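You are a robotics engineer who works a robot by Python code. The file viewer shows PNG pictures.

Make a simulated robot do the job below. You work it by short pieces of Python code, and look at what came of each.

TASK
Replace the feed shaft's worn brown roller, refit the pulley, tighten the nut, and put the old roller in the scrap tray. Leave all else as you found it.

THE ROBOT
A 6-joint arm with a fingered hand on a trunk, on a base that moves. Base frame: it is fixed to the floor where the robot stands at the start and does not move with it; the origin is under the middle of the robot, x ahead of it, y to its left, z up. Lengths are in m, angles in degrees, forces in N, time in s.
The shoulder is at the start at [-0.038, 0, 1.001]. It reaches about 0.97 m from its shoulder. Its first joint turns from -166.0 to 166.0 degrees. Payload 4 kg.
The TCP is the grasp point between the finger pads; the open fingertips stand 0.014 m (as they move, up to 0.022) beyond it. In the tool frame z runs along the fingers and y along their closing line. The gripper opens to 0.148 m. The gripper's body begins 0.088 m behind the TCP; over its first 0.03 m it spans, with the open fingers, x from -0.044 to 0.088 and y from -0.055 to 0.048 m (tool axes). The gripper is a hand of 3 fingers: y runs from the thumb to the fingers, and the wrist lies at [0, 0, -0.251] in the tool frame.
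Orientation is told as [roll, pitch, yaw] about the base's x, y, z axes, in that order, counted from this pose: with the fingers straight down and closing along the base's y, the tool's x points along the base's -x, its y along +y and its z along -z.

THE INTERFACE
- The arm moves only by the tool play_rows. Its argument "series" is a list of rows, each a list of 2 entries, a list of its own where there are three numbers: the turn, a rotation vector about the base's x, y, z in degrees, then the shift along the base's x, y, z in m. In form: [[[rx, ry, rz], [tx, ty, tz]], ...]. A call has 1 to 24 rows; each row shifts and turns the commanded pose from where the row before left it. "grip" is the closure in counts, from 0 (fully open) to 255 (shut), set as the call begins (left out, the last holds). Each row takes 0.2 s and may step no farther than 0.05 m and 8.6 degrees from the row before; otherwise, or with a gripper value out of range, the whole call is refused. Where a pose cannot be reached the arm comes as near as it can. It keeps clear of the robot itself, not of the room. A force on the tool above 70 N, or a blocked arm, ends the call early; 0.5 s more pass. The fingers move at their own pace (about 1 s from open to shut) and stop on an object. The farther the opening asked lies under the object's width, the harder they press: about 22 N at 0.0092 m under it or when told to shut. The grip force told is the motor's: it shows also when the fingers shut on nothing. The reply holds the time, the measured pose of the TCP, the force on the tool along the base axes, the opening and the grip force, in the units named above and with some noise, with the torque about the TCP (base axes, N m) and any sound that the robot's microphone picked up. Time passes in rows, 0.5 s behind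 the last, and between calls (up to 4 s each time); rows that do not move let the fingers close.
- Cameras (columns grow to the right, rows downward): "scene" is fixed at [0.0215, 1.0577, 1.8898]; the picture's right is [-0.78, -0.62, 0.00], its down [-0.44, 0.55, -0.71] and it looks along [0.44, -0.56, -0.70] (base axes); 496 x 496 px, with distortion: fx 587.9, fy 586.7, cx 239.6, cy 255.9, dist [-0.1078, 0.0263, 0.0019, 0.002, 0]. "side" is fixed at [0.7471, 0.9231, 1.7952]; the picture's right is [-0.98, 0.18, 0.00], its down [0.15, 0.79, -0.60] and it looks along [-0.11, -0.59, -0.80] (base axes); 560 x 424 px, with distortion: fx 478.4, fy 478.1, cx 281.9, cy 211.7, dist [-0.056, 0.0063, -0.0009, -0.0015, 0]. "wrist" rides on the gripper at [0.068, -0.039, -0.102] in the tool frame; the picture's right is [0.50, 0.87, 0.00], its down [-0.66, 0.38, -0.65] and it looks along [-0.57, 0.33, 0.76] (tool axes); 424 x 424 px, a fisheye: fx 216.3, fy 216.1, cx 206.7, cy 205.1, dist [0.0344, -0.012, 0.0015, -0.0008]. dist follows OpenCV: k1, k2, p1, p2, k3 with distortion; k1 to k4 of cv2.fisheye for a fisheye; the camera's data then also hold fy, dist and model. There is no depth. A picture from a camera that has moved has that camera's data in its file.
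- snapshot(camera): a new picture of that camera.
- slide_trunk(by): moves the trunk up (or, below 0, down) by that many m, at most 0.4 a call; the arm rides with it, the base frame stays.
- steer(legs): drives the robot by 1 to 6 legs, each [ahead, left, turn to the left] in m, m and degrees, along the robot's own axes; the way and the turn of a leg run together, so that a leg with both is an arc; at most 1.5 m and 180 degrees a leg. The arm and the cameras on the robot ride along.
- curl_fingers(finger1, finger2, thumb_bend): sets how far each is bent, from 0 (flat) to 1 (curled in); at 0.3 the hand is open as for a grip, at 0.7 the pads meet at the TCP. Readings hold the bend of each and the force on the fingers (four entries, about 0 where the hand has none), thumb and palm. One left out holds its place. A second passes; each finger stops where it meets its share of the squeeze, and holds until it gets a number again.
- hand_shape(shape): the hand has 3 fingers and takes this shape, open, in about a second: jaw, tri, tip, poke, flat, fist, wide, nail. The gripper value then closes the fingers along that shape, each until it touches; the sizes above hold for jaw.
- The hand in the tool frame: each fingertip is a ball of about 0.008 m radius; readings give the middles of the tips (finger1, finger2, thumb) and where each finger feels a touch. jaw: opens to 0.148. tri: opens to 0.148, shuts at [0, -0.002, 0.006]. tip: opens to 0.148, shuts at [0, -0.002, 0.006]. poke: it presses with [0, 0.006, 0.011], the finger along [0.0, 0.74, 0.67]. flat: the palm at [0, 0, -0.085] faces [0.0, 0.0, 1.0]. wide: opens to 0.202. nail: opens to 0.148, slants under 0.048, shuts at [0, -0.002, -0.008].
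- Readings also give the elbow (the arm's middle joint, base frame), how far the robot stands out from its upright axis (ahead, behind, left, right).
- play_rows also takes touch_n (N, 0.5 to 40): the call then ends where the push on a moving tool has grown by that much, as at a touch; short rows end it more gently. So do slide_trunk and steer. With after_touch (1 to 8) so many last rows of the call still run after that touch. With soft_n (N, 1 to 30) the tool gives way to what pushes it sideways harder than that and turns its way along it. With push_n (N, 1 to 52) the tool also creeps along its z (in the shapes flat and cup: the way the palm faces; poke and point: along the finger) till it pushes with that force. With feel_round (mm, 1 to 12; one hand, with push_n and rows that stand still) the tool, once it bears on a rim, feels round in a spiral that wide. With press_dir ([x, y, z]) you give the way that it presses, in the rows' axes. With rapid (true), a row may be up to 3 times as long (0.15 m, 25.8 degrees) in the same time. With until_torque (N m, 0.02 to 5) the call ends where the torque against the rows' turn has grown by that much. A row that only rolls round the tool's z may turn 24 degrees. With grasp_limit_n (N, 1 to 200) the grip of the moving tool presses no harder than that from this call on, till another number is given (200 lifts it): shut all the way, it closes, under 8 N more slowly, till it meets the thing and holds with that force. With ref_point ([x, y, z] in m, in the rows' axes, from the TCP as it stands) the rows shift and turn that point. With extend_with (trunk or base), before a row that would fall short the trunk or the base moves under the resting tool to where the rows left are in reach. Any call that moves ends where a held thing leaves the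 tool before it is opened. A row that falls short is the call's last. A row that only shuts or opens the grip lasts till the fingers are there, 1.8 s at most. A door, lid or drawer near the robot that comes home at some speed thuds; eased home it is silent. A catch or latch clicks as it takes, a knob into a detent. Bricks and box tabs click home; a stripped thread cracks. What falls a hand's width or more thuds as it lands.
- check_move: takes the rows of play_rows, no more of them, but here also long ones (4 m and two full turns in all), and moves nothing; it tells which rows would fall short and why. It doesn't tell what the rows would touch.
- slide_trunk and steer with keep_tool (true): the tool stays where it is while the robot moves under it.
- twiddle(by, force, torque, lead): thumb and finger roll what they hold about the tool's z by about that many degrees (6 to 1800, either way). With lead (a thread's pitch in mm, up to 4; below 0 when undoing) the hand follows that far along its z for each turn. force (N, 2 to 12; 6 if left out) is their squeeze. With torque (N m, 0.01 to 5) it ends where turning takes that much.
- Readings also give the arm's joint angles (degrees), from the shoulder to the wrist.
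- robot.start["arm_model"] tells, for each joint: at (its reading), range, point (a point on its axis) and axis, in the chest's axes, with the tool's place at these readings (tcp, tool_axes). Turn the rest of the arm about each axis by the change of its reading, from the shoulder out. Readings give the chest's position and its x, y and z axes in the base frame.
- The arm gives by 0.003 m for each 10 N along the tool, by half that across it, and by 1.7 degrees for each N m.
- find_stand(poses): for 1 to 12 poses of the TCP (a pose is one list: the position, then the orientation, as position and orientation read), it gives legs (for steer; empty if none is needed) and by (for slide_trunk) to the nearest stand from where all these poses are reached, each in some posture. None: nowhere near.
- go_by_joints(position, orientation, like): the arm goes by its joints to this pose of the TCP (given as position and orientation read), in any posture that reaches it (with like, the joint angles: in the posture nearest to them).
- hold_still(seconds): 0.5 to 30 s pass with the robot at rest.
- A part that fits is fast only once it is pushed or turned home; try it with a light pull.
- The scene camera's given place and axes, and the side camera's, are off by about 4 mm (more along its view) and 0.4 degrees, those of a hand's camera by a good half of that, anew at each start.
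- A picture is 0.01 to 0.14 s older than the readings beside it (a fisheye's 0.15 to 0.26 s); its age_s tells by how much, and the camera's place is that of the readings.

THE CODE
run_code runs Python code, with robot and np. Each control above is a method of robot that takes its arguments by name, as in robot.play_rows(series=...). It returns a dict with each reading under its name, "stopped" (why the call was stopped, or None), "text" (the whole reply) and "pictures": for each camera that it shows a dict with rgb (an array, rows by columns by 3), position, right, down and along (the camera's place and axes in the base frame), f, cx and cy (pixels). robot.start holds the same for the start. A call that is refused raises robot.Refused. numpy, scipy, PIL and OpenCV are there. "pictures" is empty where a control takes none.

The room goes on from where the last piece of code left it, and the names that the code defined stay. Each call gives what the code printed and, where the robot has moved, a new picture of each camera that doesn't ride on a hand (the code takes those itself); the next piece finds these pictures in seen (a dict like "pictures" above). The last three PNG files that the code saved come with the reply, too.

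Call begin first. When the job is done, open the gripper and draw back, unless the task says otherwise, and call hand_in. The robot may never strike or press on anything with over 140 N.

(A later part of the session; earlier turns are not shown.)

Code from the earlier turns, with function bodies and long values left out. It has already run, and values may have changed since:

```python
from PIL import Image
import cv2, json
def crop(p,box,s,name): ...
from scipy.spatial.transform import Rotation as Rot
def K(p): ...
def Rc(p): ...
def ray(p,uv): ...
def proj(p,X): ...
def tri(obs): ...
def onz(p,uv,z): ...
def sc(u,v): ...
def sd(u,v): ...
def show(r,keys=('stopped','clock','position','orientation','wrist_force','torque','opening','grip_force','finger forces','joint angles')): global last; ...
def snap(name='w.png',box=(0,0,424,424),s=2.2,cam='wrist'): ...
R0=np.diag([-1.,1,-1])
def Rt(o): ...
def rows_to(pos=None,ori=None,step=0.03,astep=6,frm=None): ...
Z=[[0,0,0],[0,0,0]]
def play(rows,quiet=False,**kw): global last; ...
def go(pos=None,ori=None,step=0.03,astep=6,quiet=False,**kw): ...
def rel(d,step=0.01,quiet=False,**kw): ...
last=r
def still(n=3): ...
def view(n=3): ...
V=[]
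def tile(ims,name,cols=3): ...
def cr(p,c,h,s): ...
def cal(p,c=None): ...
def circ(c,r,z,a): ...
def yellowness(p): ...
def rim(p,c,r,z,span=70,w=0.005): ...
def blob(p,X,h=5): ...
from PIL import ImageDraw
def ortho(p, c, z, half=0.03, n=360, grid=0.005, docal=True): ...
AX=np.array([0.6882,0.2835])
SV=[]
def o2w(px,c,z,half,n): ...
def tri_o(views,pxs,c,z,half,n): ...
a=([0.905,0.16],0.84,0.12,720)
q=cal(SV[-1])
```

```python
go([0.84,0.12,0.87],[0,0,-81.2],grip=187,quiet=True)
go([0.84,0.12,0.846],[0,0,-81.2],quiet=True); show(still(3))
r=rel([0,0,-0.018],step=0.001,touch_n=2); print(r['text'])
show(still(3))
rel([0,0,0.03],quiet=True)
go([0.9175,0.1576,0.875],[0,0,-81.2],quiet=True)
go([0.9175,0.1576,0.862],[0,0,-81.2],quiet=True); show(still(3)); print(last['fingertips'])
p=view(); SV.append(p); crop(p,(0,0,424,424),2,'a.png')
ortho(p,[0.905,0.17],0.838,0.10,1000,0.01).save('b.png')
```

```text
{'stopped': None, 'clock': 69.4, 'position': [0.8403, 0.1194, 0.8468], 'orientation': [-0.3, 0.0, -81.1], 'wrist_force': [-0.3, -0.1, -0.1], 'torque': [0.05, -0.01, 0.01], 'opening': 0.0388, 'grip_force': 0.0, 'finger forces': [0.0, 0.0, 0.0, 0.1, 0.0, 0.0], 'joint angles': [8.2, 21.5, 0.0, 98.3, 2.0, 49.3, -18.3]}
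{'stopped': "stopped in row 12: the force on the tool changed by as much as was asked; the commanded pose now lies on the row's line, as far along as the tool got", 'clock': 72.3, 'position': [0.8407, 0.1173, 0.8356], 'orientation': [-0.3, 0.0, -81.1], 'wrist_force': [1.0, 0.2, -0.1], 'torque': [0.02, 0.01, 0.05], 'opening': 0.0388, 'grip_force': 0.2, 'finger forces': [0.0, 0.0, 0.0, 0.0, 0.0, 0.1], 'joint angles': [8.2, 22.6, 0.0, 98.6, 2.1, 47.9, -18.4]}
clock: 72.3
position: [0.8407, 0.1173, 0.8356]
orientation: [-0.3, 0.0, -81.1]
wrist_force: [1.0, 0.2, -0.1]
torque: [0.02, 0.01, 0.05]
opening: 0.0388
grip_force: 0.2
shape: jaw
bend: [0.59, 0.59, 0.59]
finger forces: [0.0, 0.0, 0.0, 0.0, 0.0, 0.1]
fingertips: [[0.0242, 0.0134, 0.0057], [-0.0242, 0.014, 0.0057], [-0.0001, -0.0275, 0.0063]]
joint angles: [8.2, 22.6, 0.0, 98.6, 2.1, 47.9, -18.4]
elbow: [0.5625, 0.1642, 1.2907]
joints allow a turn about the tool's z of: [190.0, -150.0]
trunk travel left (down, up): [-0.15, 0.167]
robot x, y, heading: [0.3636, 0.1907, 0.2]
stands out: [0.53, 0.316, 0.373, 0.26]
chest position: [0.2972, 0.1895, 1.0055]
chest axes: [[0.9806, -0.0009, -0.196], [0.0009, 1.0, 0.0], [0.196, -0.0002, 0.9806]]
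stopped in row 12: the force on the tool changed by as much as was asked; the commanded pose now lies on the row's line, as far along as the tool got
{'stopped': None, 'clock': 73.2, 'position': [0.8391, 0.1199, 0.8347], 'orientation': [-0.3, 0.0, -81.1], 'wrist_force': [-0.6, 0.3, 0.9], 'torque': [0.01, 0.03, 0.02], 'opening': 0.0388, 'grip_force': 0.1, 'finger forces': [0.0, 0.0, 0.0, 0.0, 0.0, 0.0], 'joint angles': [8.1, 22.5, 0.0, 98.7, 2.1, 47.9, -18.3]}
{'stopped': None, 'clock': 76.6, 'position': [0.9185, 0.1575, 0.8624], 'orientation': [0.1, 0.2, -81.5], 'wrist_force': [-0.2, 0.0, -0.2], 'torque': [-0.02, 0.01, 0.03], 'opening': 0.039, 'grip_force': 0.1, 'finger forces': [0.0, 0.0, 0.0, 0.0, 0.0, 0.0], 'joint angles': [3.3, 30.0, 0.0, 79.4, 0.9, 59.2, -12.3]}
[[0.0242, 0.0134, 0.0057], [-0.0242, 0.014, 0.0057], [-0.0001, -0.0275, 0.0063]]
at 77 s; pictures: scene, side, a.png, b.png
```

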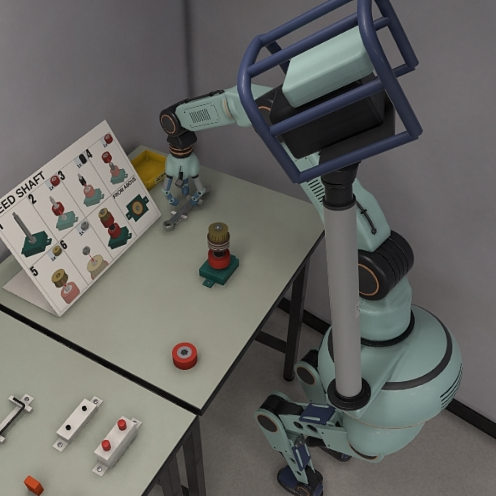

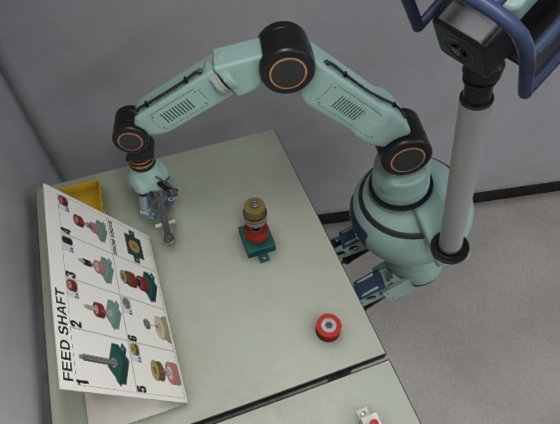

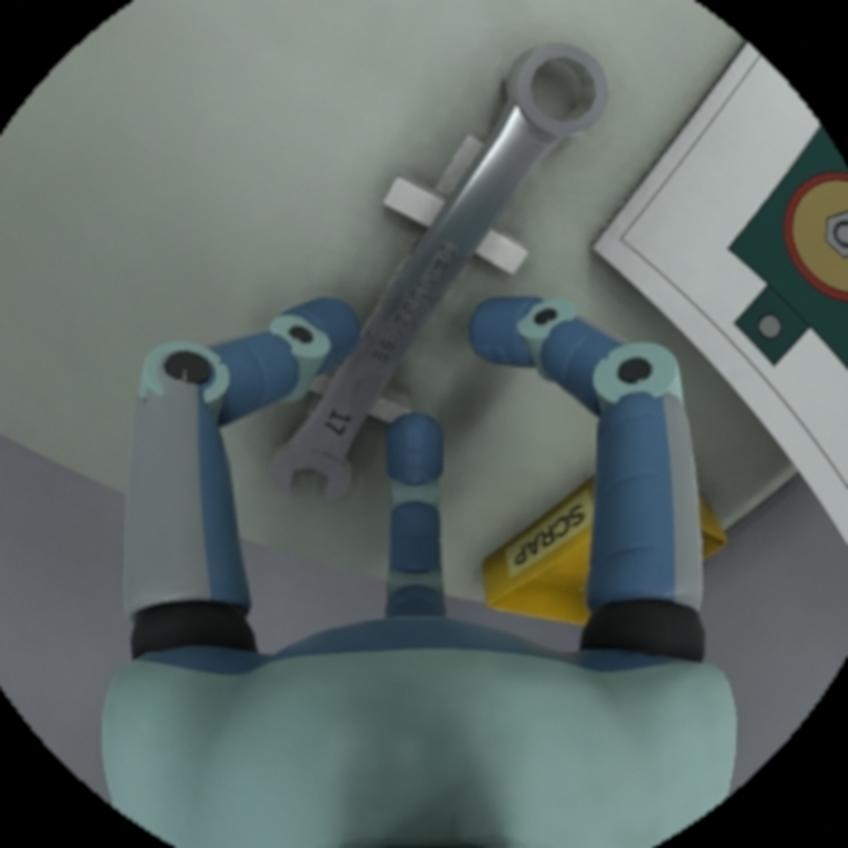

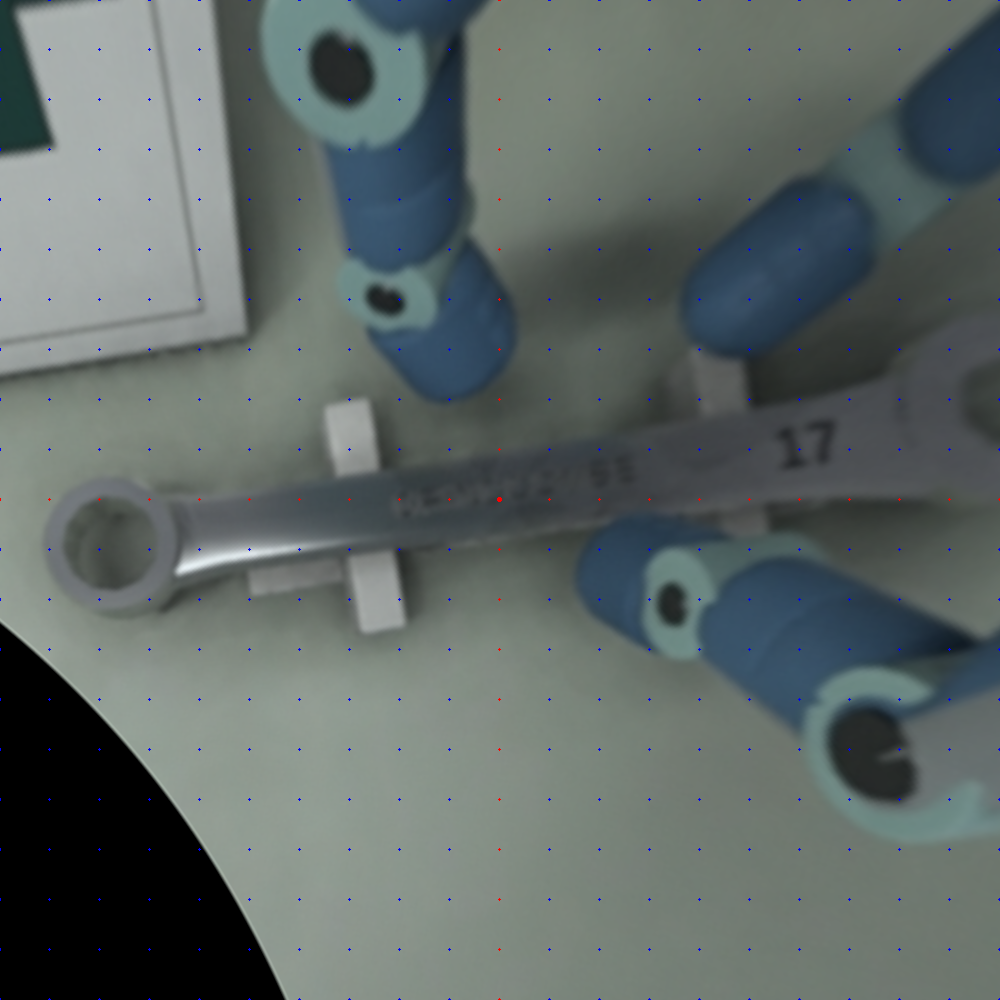

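```python
def meas(n=4,sec=0.5):
    global last
    rs=[robot.hold_still(seconds=sec) for i in range(n)]
    r=dict(rs[-1])
    for k in ('position','wrist_force','torque'): r[k]=np.round(np.mean([q[k] for q in rs],0),4 if k=='position' else 2).tolist()
    r['orientation']=np.round(Rot.from_euler('xyz',[q['orientation'] for q in rs],degrees=True).mean().as_euler('xyz',degrees=True),2).tolist()
    last=r; return r
def fine(pos,ori,n=4,**kw):
    meas(n); go(pos,ori,step=0.01,quiet=True,**kw); return meas(n)
show(fine([0.9141,0.1588,0.856],[0,0,-82]))
r=rel([0,0,0.8407-last['position'][2]],step=0.002,touch_n=3)
show(meas(4))
p=view(); crop(p,(0,0,424,424),2,'a.png')
```

```text
{'stopped': None, 'clock': 81.3, 'position': [0.9125, 0.158, 0.8564], 'orientation': [0.1, 0.0, -82.0], 'wrist_force': [0.3, -0.1, -0.12], 'torque': [0.01, 0.01, -0.0], 'opening': 0.039, 'grip_force': 0.1, 'finger forces': [0.0, 0.0, 0.1, 0.0, 0.1, 0.0], 'joint angles': [3.2, 29.8, 0.0, 81.0, 0.9, 57.9, -11.8]}
{'stopped': None, 'clock': 83.3, 'position': [0.9127, 0.1583, 0.8412], 'orientation': [0.1, 0.0, -82.0], 'wrist_force': [-0.1, 0.2, 1.1], 'torque': [0.0, -0.01, 0.0], 'opening': 0.039, 'grip_force': 0.0, 'finger forces': [0.0, 0.1, 0.0, 0.1, 0.0, 0.0], 'joint angles': [3.2, 30.9, 0.0, 81.7, 0.9, 56.0, -11.8]}
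{'stopped': None, 'clock': 85.3, 'position': [0.9127, 0.1583, 0.8413], 'orientation': [0.1, 0.0, -82.0], 'wrist_force': [-0.18, 0.02, -0.35], 'torque': [-0.0, -0.01, -0.01], 'opening': 0.039, 'grip_force': 0.1, 'finger forces': [0.1, 0.0, 0.1, 0.0, 0.0, 0.0], 'joint angles': [3.2, 30.9, 0.0, 81.7, 0.9, 56.0, -11.8]}
at 85 s; pictures: scene, side, a.png
```

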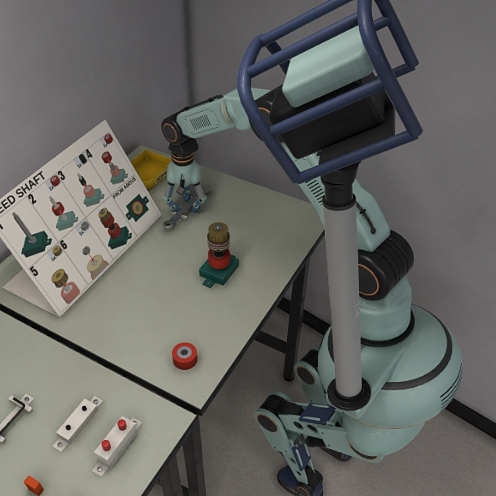

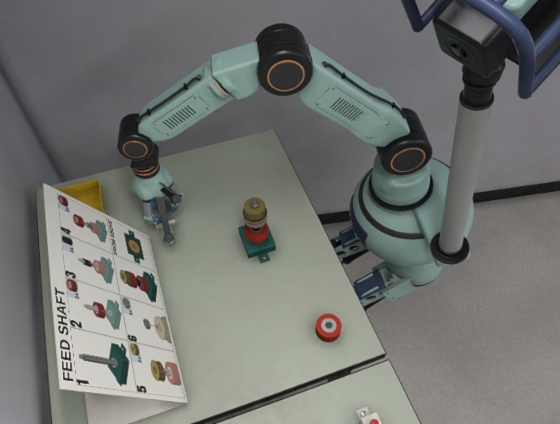

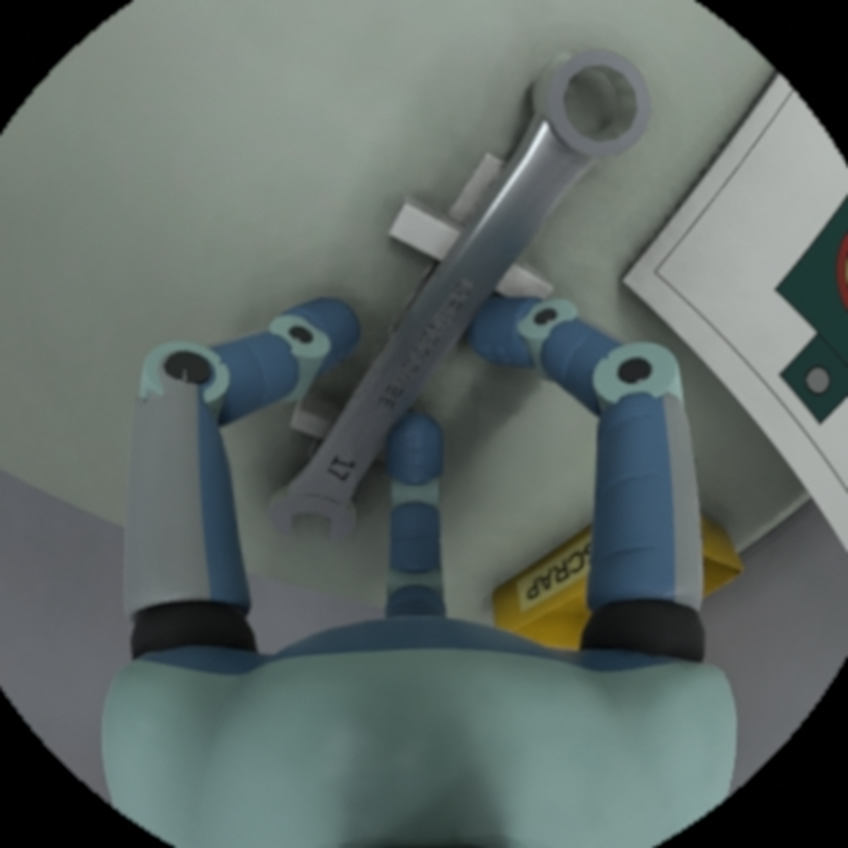

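```python
pre=p
rel([0.001,0.0003,-0.0004],quiet=True)
r=play([Z],grip=255); print(r['text'])
show(meas(2))
SP_PICK=(list(last['position']),list(last['orientation']))
p1=view()
rel([0,0,0.03],step=0.005,quiet=True); show(meas(2)); print(last['fingertips'])
p2=view()
tile([Image.fromarray(p['rgb']).resize((742,742),Image.BICUBIC) for p in (p1,p2)],'a.png',2)
```

```text
{'stopped': None, 'clock': 86.9, 'position': [0.9145, 0.159, 0.8407], 'orientation': [0.1, 0.0, -81.9], 'wrist_force': [0.7, 0.2, 0.4], 'torque': [-0.04, -0.02, 0.04], 'opening': 0.0237, 'grip_force': 4.5, 'finger forces': [0.0, 1.3, 0.0, 0.0, 1.2, 0.0], 'joint angles': [3.2, 31.1, 0.0, 81.3, 0.9, 56.2, -11.8]}
clock: 86.9
position: [0.9145, 0.159, 0.8407]
orientation: [0.1, 0.0, -81.9]
wrist_force: [0.7, 0.2, 0.4]
mean force: [0.17, -0.23, -0.11]
torque: [-0.04, -0.02, 0.04]
opening: 0.0237
grip_force: 4.5
shape: jaw
bend: [0.64, 0.65, 0.62]
finger forces: [0.0, 1.3, 0.0, 0.0, 1.2, 0.0]
fingertips: [[0.0167, 0.011, 0.0044], [-0.0131, 0.0096, 0.0063], [-0.0001, -0.0229, 0.0062]]
touch: [-, [-0.013, 0.0019, 0.0068], [-0.0006, -0.0155, 0.0054]]
joint angles: [3.2, 31.1, 0.0, 81.3, 0.9, 56.2, -11.8]
elbow: [0.6065, 0.1757, 1.2524]
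joints allow a turn about the tool's z of: [180.0, -160.0]
trunk travel left (down, up): [-0.15, 0.167]
robot x, y, heading: [0.3637, 0.1907, 0.2]
stands out: [0.601, 0.316, 0.373, 0.26]
chest position: [0.2973, 0.1895, 1.0055]
chest axes: [[0.9806, -0.0009, -0.1961], [0.0009, 1.0, 0.0], [0.1961, -0.0002, 0.9806]]
{'stopped': None, 'clock': 87.9, 'position': [0.9137, 0.158, 0.8395], 'orientation': [0.1, -0.0, -82.0], 'wrist_force': [0.05, 0.05, 0.3], 'torque': [-0.0, -0.02, 0.01], 'opening': 0.0214, 'grip_force': 21.8, 'finger forces': [15.8, 19.4, 0.1, 0.0, 23.1, 0.0], 'joint angles': [3.2, 31.2, 0.0, 81.4, 0.9, 56.1, -11.8]}
{'stopped': None, 'clock': 90.7, 'position': [0.9154, 0.1582, 0.869], 'orientation': [0.1, -0.0, -82.0], 'wrist_force': [-0.05, 0.3, -0.5], 'torque': [0.02, -0.01, -0.0], 'opening': 0.021, 'grip_force': 21.7, 'finger forces': [14.8, 18.5, 0.0, 0.1, 28.1, 0.0], 'joint angles': [3.3, 29.1, 0.0, 79.9, 0.9, 59.7, -11.8]}
[[0.0085, 0.0048, 0.0023], [-0.0041, 0.0047, 0.0034], [-0.0005, -0.0222, 0.0058]]
at 91 s; pictures: scene, side, a.png
```

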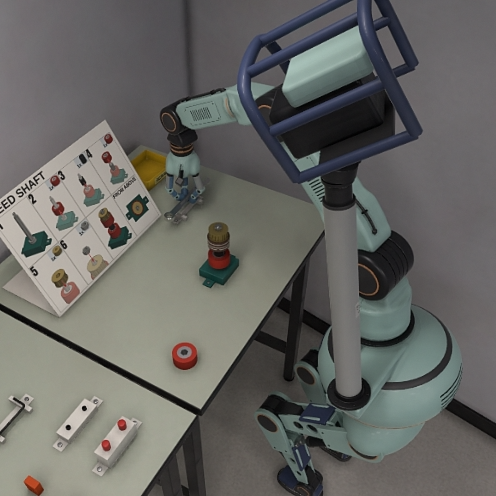

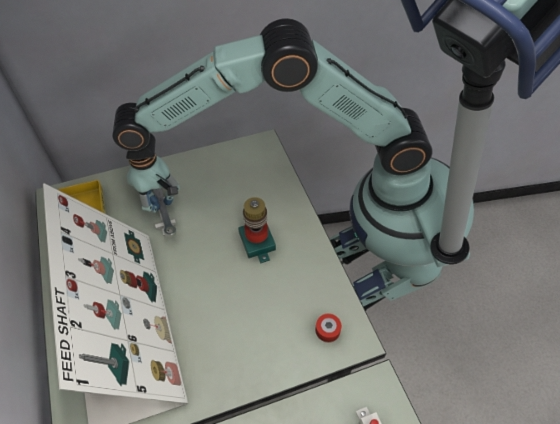

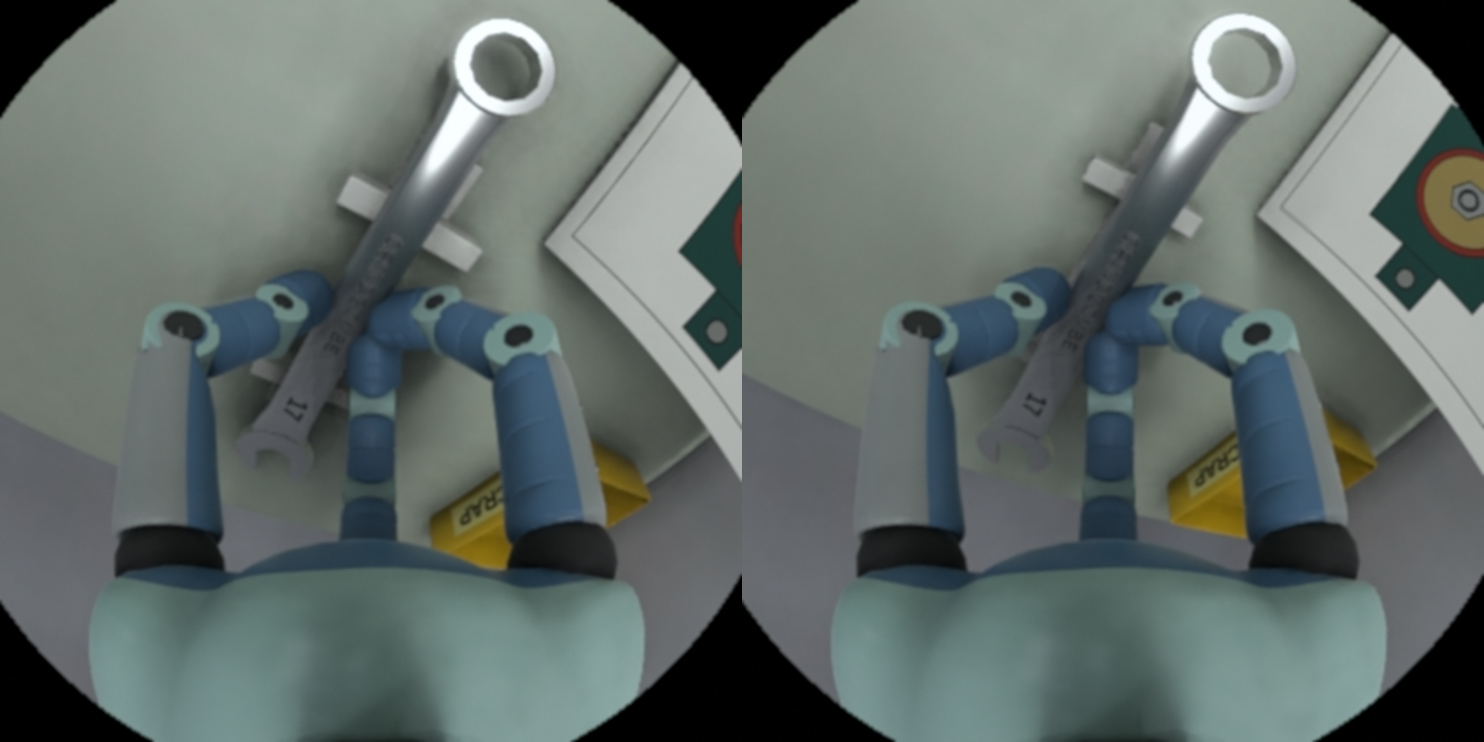

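```python
allp=V+SV
cp=np.mean([Rt(p['ori']).T@(p['position']-p['tcp']) for p in allp],0)
cR=Rot.from_matrix([Rc(p)@Rt(p['ori']) for p in allp]).mean().as_matrix()
print(cp,cR)
def toolcam(p):
    q=dict(p); q['position']=cp; q['right'],q['down'],q['along']=cR; return q
def ortho_t(p,c,z,half=0.03,n=600,grid=0.005):
    # tool frame: up=+x tool, right=+y tool (as seen from above)
    q=cal(toolcam(p)); t=(np.arange(n)+.5)/n*2*half-half
    gy,gx=np.meshgrid(t,-t); X=np.stack([c[0]+gx.ravel(),c[1]+gy.ravel(),np.full(n*n,z)],1)
    uv=proj(q,X).astype(np.float32).reshape(n,n,2)
    im=Image.fromarray(cv2.remap(p['rgb'],uv[...,0],uv[...,1],cv2.INTER_CUBIC))
    if grid:
        d=ImageDraw.Draw(im); k=int(half/grid)
        for i in range(-k,k+1):
            for j in range(-k,k+1):
                x=n/2+i*grid/half*n/2-.5;y=n/2+j*grid/half*n/2-.5
                s=2 if (i==0 and j==0) else 0.8
                d.ellipse([x-s,y-s,x+s,y+s],fill=(255,0,0) if (i==0 or j==0) else (0,0,255))
    return im
tile([ortho_t(p,[0.09,-0.008],0.002,0.02,480) for p in (pre,p1,p2)],'a.png',3)
tile([ortho_t(p,[0.0,-0.008],0.003,0.12,720,0.01) for p in (pre,p2)],'b.png',2)
tile([cr(seen['scene'],(185,200),45,8),cr(seen['side'],(165,205),45,8)],'c.png',2)
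print(last['text'])
```

```text
[ 0.0678 -0.0397 -0.103 ] [[ 0.4999  0.8661 -0.0003]
 [-0.6555  0.3782 -0.6537]
 [-0.5661  0.327   0.7567]]
clock: 90.7
position: [0.9154, 0.1582, 0.869]
orientation: [0.1, 0.0, -82.0]
wrist_force: [0.3, 0.6, -0.5]
mean force: [0.22, -0.19, -1.38]
torque: [0.02, -0.01, -0.01]
opening: 0.021
grip_force: 21.7
shape: jaw
bend: [0.71, 0.71, 0.62]
finger forces: [14.8, 18.5, 0.0, 0.1, 28.1, 0.0]
fingertips: [[0.0085, 0.0048, 0.0023], [-0.0041, 0.0047, 0.0034], [-0.0005, -0.0222, 0.0058]]
touch: [[0.0073, 0.0017, 0.002], [-0.004, 0.001, 0.0027], [-0.0008, -0.018, 0.0048]]
joint angles: [3.3, 29.1, 0.0, 79.9, 0.9, 59.7, -11.8]
elbow: [0.5955, 0.1764, 1.2625]
trunk travel left (down, up): [-0.15, 0.167]
robot x, y, heading: [0.3636, 0.1907, 0.2]
stands out: [0.601, 0.316, 0.373, 0.26]
chest position: [0.2973, 0.1895, 1.0055]
chest axes: [[0.9806, -0.0009, -0.1961], [0.0009, 1.0, 0.0], [0.1961, -0.0002, 0.9806]]
at 91 s; pictures: a.png, b.png, c.png
```

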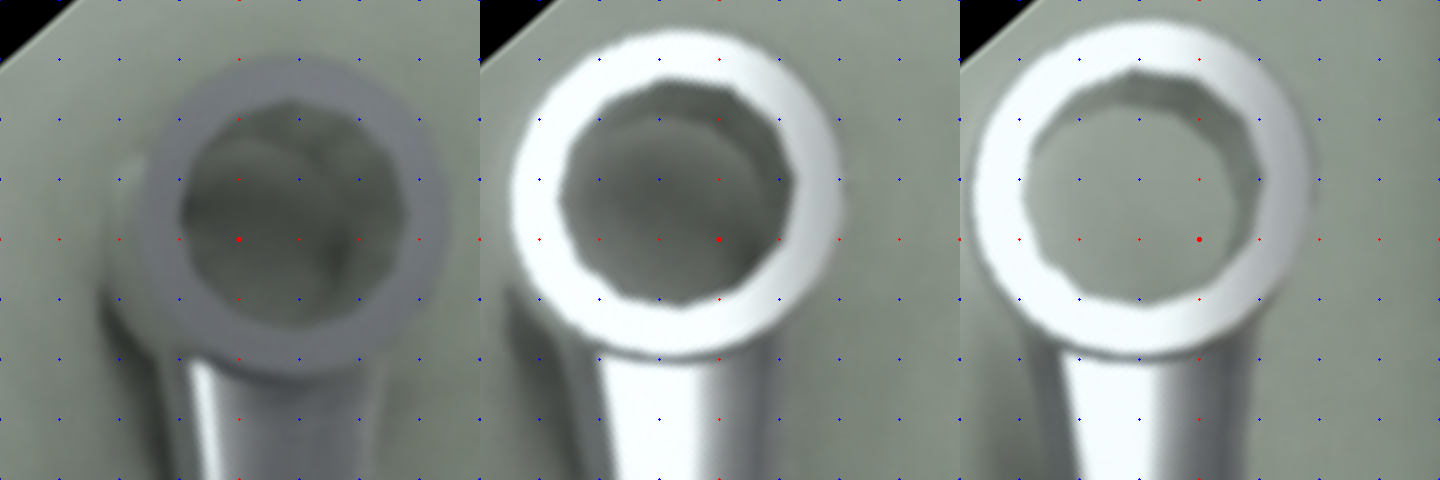

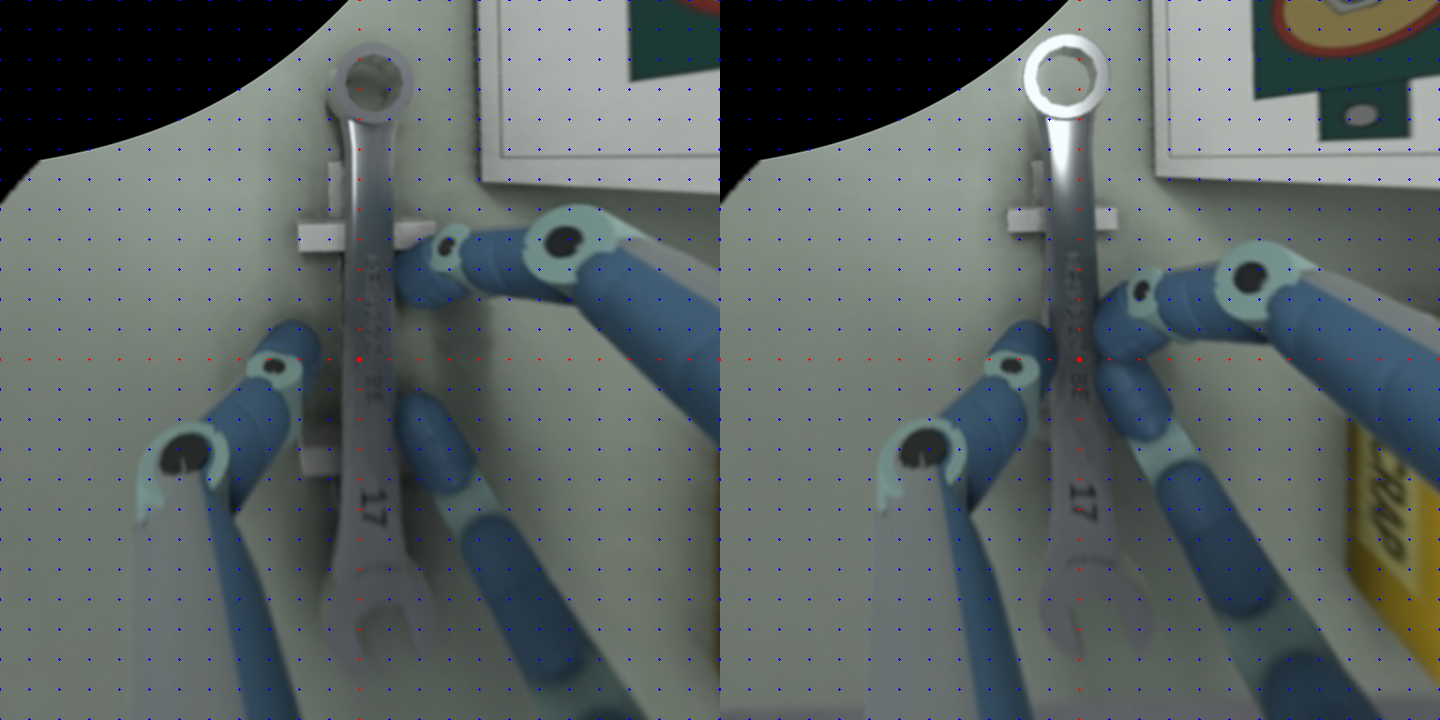

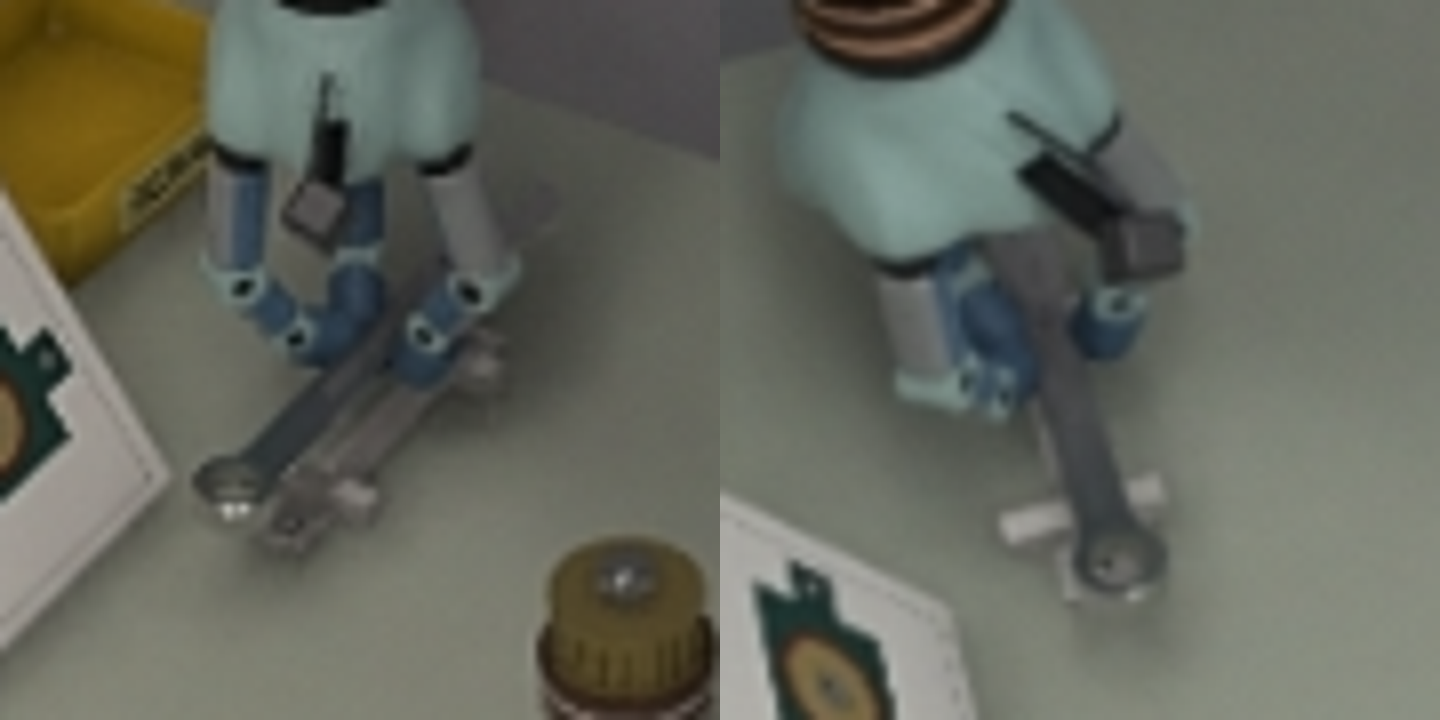

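```python
def tv(v,ori=None): return Rt(last['orientation'] if ori is None else ori)@np.array(v,float)
go(np.array([0.9137,0.1583,0.855])+tv([0,0.005,0]),[0,0,-82],step=0.005,quiet=True); meas(2)
r=rel([0,0,0.8395-last['position'][2]],step=0.001,touch_n=2.5)
r=play([Z]*3,grip=215); print(r['fingertips'])
r=play([Z]*3,grip=187); print(r['fingertips'])
meas(2); p=view(); print(last['position'])
tile([ortho_t(p,[0.0,-0.008],0.003,0.12,720,0.01),ortho_t(p,[0.09,-0.008],0.002,0.02,720)],'b.png',2)
```

```text
{'stopped': None, 'clock': 96.4, 'position': [0.9185, 0.1599, 0.8395], 'orientation': [-0.3, -0.1, -82.0], 'wrist_force': [0.3, 0.1, -1.7], 'torque': [-0.01, 0.01, 0.01], 'opening': 0.021, 'grip_force': 22.2, 'finger forces': [14.6, 18.8, 0.1, 0.0, 28.6, 0.0], 'joint angles': [2.9, 31.9, 0.0, 80.0, 0.5, 57.1, -11.2]}
{'stopped': None, 'clock': 97.5, 'position': [0.9186, 0.1599, 0.8398], 'orientation': [-0.3, -0.1, -81.9], 'wrist_force': [0.4, 0.2, 0.2], 'torque': [0.03, -0.03, -0.02], 'opening': 0.0233, 'grip_force': 0.0, 'finger forces': [1.0, 1.3, 0.1, 0.1, 1.7, 0.0], 'joint angles': [2.9, 31.9, 0.0, 80.0, 0.5, 57.1, -11.2]}
[[0.0082, 0.0052, 0.0023], [-0.0052, 0.006, 0.0042], [-0.0005, -0.0259, 0.0061]]
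{'stopped': None, 'clock': 98.5, 'position': [0.9185, 0.1599, 0.84], 'orientation': [-0.3, -0.1, -81.9], 'wrist_force': [-0.6, -0.1, -0.1], 'torque': [-0.01, 0.01, 0.04], 'opening': 0.0393, 'grip_force': 0.1, 'finger forces': [0.0, 0.0, 0.1, 0.0, 0.1, 0.1], 'joint angles': [2.9, 31.9, 0.0, 80.0, 0.5, 57.1, -11.2]}
[[0.0242, 0.0137, 0.0063], [-0.0237, 0.014, 0.0059], [-0.0006, -0.0282, 0.0057]]
[0.9185, 0.1599, 0.84]
at 100 s; pictures: scene, side, b.png
```

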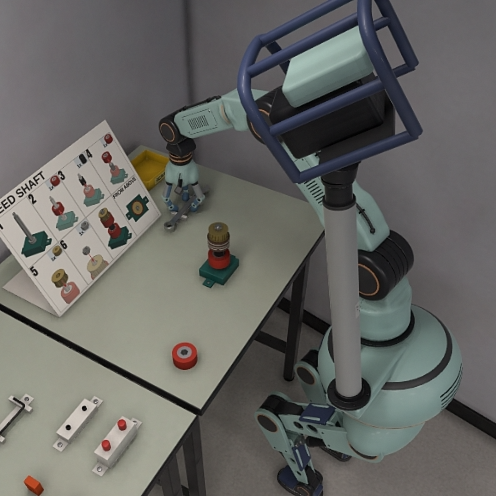

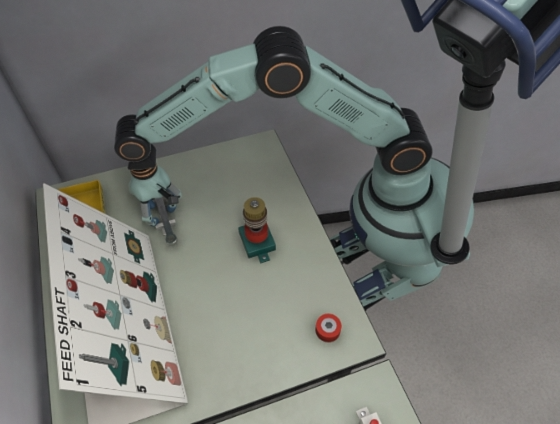

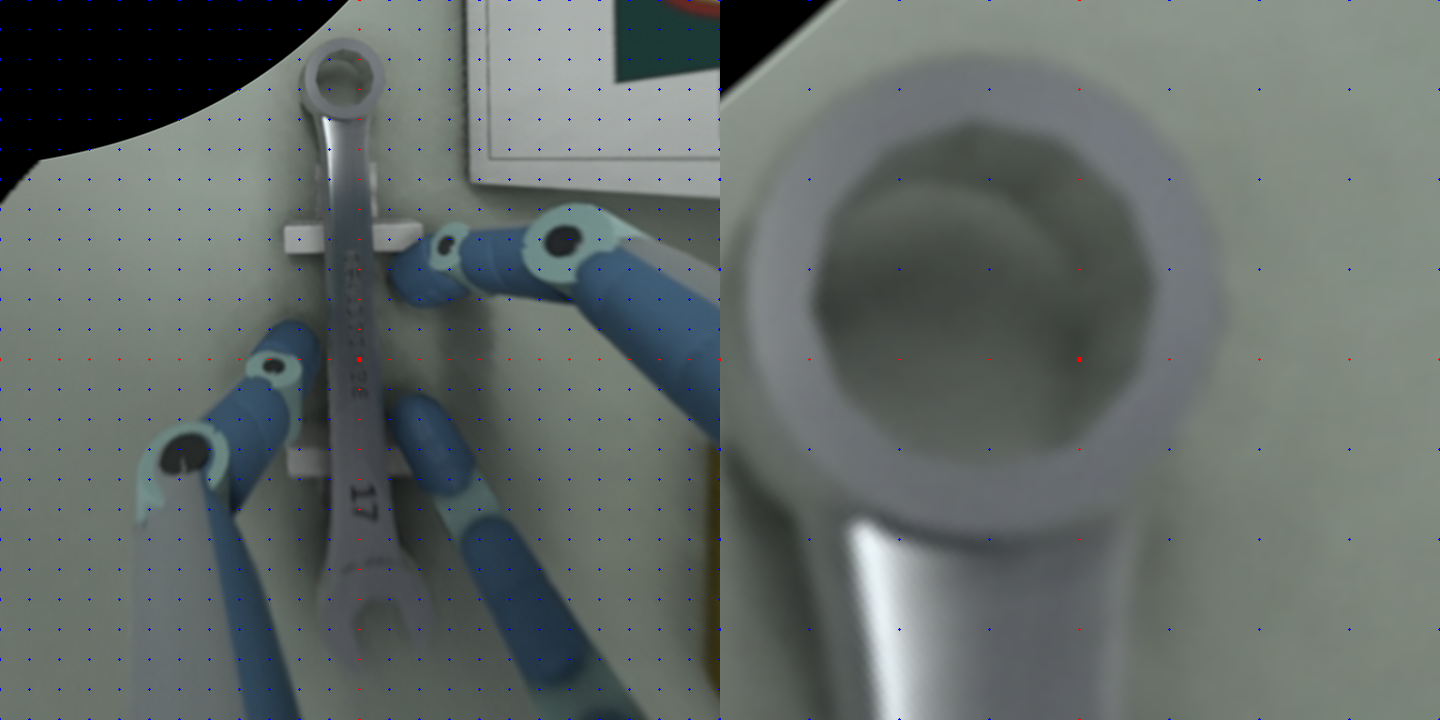

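```python
play([[[0,0,2.3],(tv([0,-0.0043,0])+[0,0,0.0003]).tolist()]]+[Z]*2)
ims=[]
for g in (210,218,224,230):
    r=play([Z]*6,grip=g,quiet=True); print(g,r['opening'],r['grip_force'],r['finger forces'],r['fingertips'],r.get('touch'),r.get('mean force'))
    p=view(1); ims.append(ortho_t(p,[0.092,-0.006],0.002,0.02,360))
tile(ims,'a.png',4)
tile([ortho_t(p,[0.0,-0.008],0.003,0.12,720,0.01)],'b.png',1)
```

```text
{'stopped': None, 'clock': 100.4, 'position': [0.9141, 0.159, 0.8396], 'orientation': [-0.5, -0.1, -79.6], 'wrist_force': [0.2, 0.8, 0.0], 'torque': [0.02, 0.0, 0.0], 'opening': 0.039, 'grip_force': 0.0, 'finger forces': [0.0, 0.0, 0.0, 0.0, 0.0, 0.0], 'joint angles': [3.0, 31.2, 0.0, 81.4, 0.5, 56.4, -13.6]}
210 0.0247 0.8 [0.7, 0.8, 0.0, 0.0, 1.2, 0.1] [[0.0163, 0.0096, 0.0066], [-0.0164, 0.011, 0.0056], [0.0, -0.0208, 0.0059]] [[0.0161, 0.0033, 0.0062], [-0.0168, 0.004, 0.0061], [0.0002, -0.0139, 0.0056]] [0.26, 0.08, -0.06]
218 0.0242 6.6 [3.3, 3.0, 0.0, 0.0, 6.0, 0.0] [[0.0137, 0.0096, 0.0053], [-0.0156, 0.0092, 0.0043], [0.0, -0.0208, 0.0059]] [[0.0125, 0.0027, 0.0058], [-0.0155, 0.0035, 0.0043], [-0.0006, -0.0146, 0.0063]] [0.33, 0.12, 0.17]
224 0.0233 14.1 [9.0, 7.9, 0.1, 0.0, 17.0, 0.0] [[0.0101, 0.0064, 0.0034], [-0.0101, 0.0071, 0.0019], [0.0, -0.0208, 0.0059]] [[0.0101, 0.0014, 0.0039], [-0.0098, 0.0015, 0.0033], [0.0001, -0.0164, 0.0049]] [0.12, -0.07, 0.15]
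230 0.0233 21.7 [13.7, 12.4, 0.0, 0.0, 26.2, 0.0] [[0.0096, 0.0062, 0.003], [-0.0091, 0.0057, 0.0021], [0.0, -0.0208, 0.0059]] [[0.0082, 0.001, 0.0029], [-0.0091, 0.0002, 0.0028], [-0.0002, -0.0166, 0.0046]] [0.09, 0.11, 0.07]
at 107 s; pictures: scene, side, a.png, b.png
```

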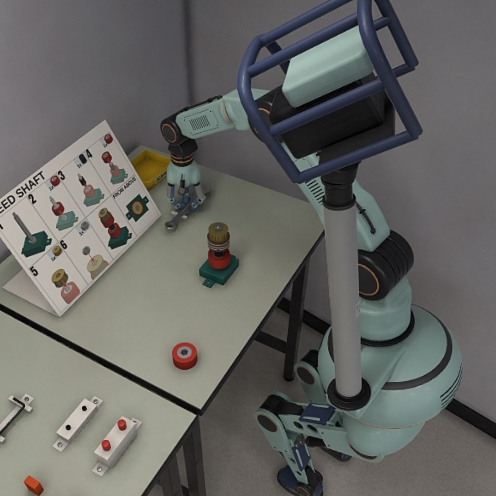

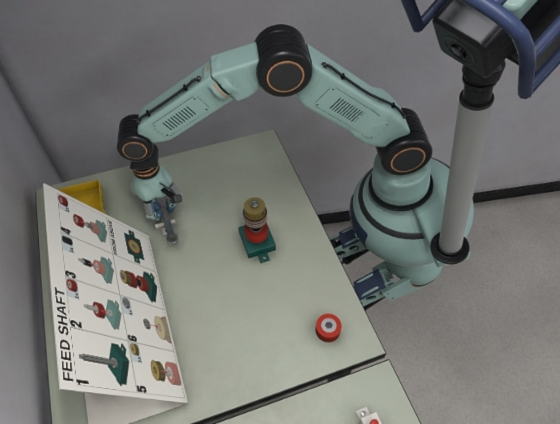

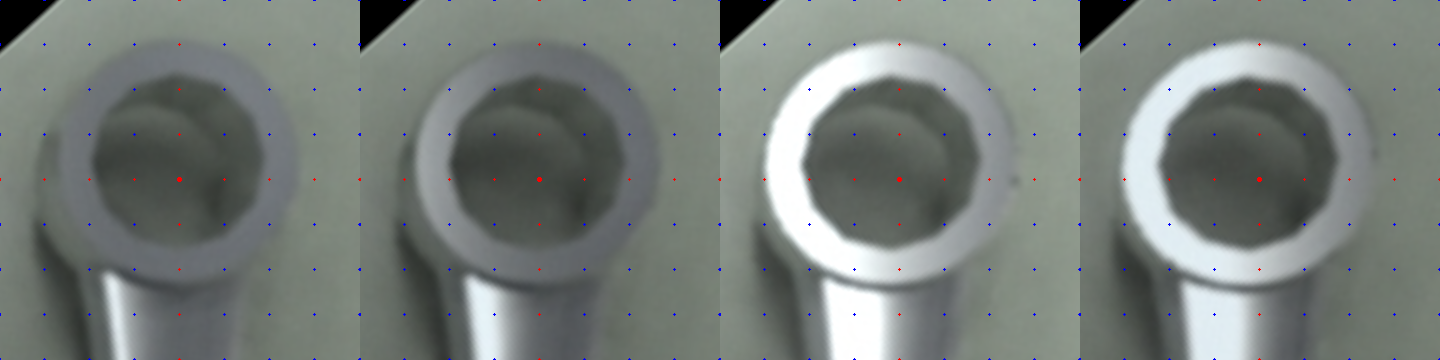

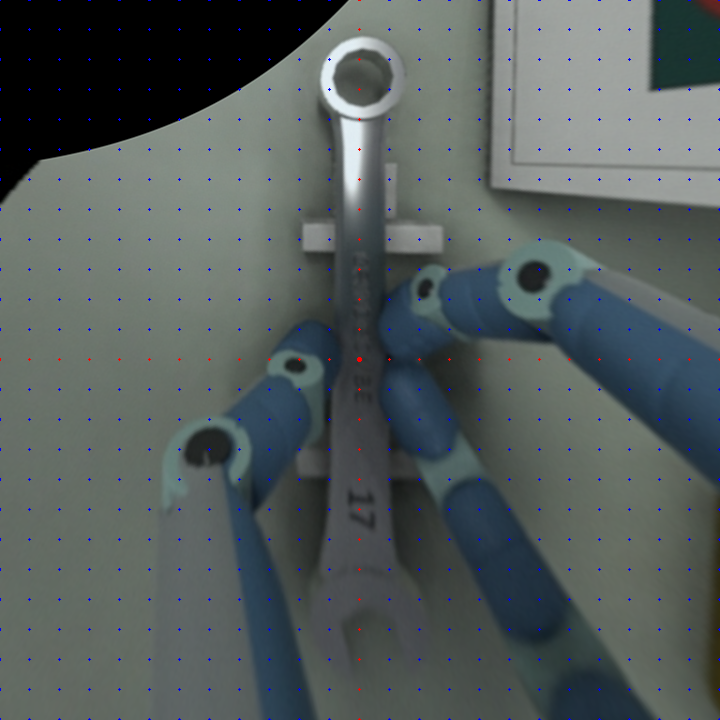

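```python
flat=[pre]
meas(2); SP_PICK=(list(last['position']),list(last['orientation'])); print(SP_PICK)
rel([0,0,0.03],step=0.005,quiet=True)
go([0.84,0.13,0.95],[0,0,-81],step=0.02,quiet=True); show(meas(2)); print(last['fingertips'])
ph=view(6)
tile([ortho_t(pre,[0.092,-0.0035],0.002,0.018,720,0.002),ortho_t(ph,[0.094,-0.007],0.0,0.018,720,0.002)],'a.png',2)
tile([ortho_t(pre,[-0.085,-0.004],0.003,0.03,720,0.005),ortho_t(ph,[-0.083,-0.007],0.0015,0.03,720,0.005)],'b.png',2)
```

```text
([0.9142, 0.1589, 0.8392], [-0.5, -0.1, -79.6])
{'stopped': None, 'clock': 112.0, 'position': [0.8384, 0.1328, 0.9494], 'orientation': [0.2, -0.2, -80.8], 'wrist_force': [-0.3, -0.3, -1.6], 'torque': [0.04, -0.01, -0.02], 'opening': 0.0229, 'grip_force': 20.5, 'finger forces': [14.0, 11.7, 0.0, 0.0, 25.9, 0.0], 'joint angles': [7.1, 13.5, 0.0, 92.5, 1.5, 62.5, -16.9]}
[[0.0096, 0.0062, 0.003], [-0.0088, 0.0067, 0.0038], [0.0, -0.0208, 0.0059]]
at 112 s; pictures: scene, side, a.png, b.png
```

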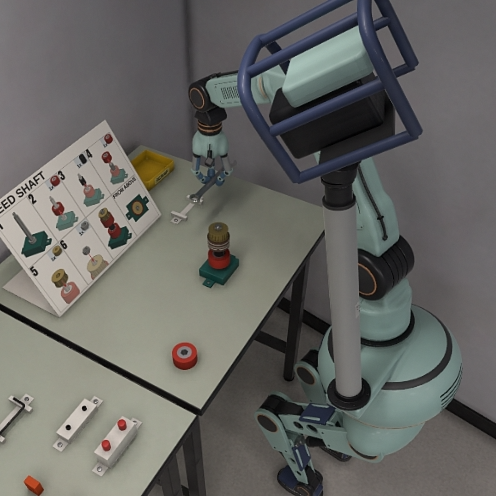

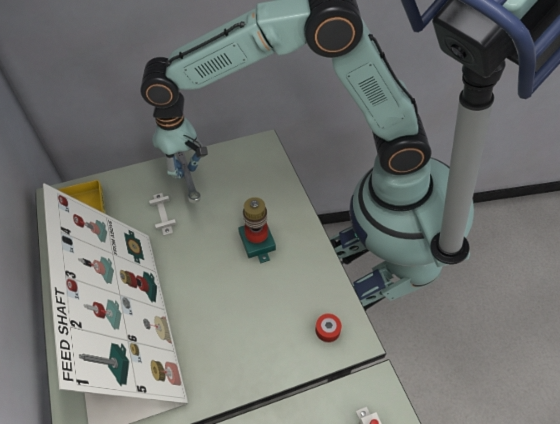

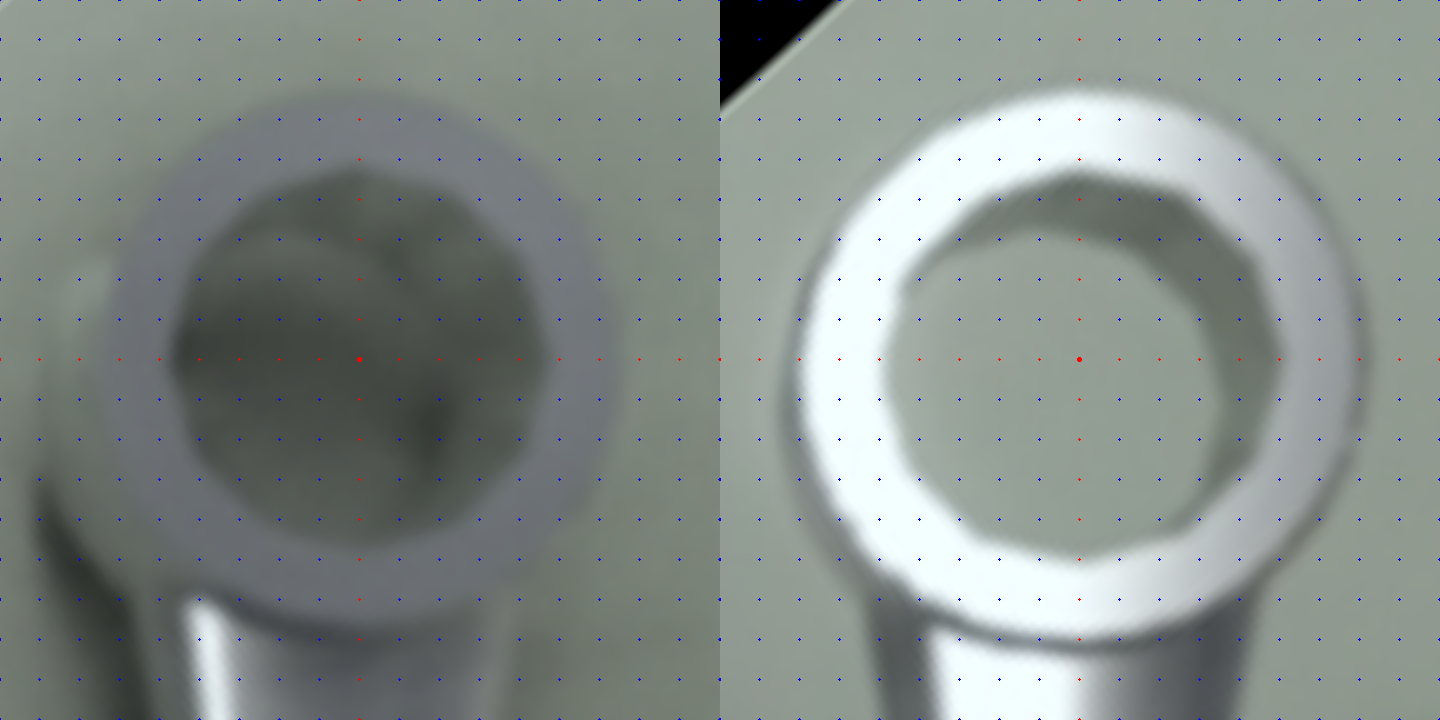

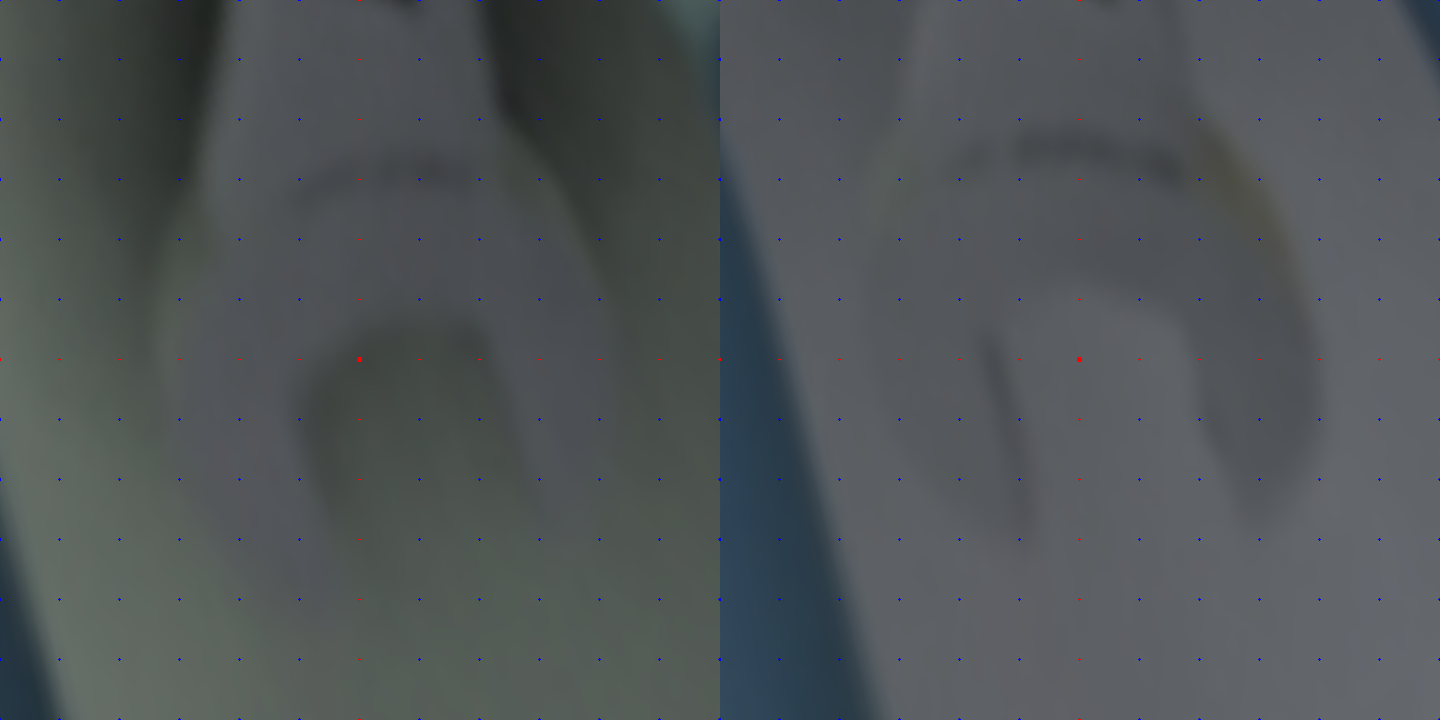

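```python
def spframe(roll,pitch,yawo=0):
    a=np.array([np.sin(np.radians(pitch)),np.sin(np.radians(roll)),0]); a[2]=np.sqrt(1-a@a)
    x=np.array([np.cos(np.radians(yawo)),np.sin(np.radians(yawo)),0]); x-=a*(a@x); x/=np.linalg.norm(x)
    return np.stack([x,np.cross(a,x),a],1)
RS=spframe(7,1.6); RTOP=np.array([0.0933,-0.0075,-0.0018]); RH=0.012
def o_of(R): return Rot.from_matrix(R@R0.T).as_euler('xyz',degrees=True)
def sp_pose(xy,zbot,yaw):
    R=Rt([0,0,yaw])@RS.T
    return np.array([xy[0],xy[1],zbot+RH])-R@RTOP, o_of(R)
def ring_now():
    R=Rt(last['orientation']); return np.array(last['position'])+R@RTOP, o_of(R@RS)
go([0.80,0.15,1.02],None,step=0.02,quiet=True)
pos,ori=sp_pose(AX,0.995,-81); go(pos,ori,step=0.02,quiet=True)
pos,ori=sp_pose(AX,0.977,-81); show(fine(pos,ori,2)); print(ring_now())
p=view(4)
crop(p,(0,0,424,424),2,'a.png')
tile([ortho(p,AX,0.9705,0.03,720,0.005),ortho(p,AX,0.989,0.03,720,0.005)],'b.png',2)
```

```text
{'stopped': None, 'clock': 117.9, 'position': [0.708, 0.1932, 0.9884], 'orientation': [-7.0, -1.7, -80.8], 'wrist_force': [0.15, -0.55, -1.35], 'torque': [0.03, -0.0, -0.02], 'opening': 0.023, 'grip_force': 20.5, 'finger forces': [17.3, 16.6, 0.0, 0.1, 20.7, 0.0], 'joint angles': [-2.5, -3.2, 0.0, 110.1, -3.2, 68.7, -5.2]}
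(array([0.6859, 0.2842, 0.9883]), array([  0.0027,  -0.1   , -80.7999]))
at 118 s; pictures: scene, side, a.png, b.png
```

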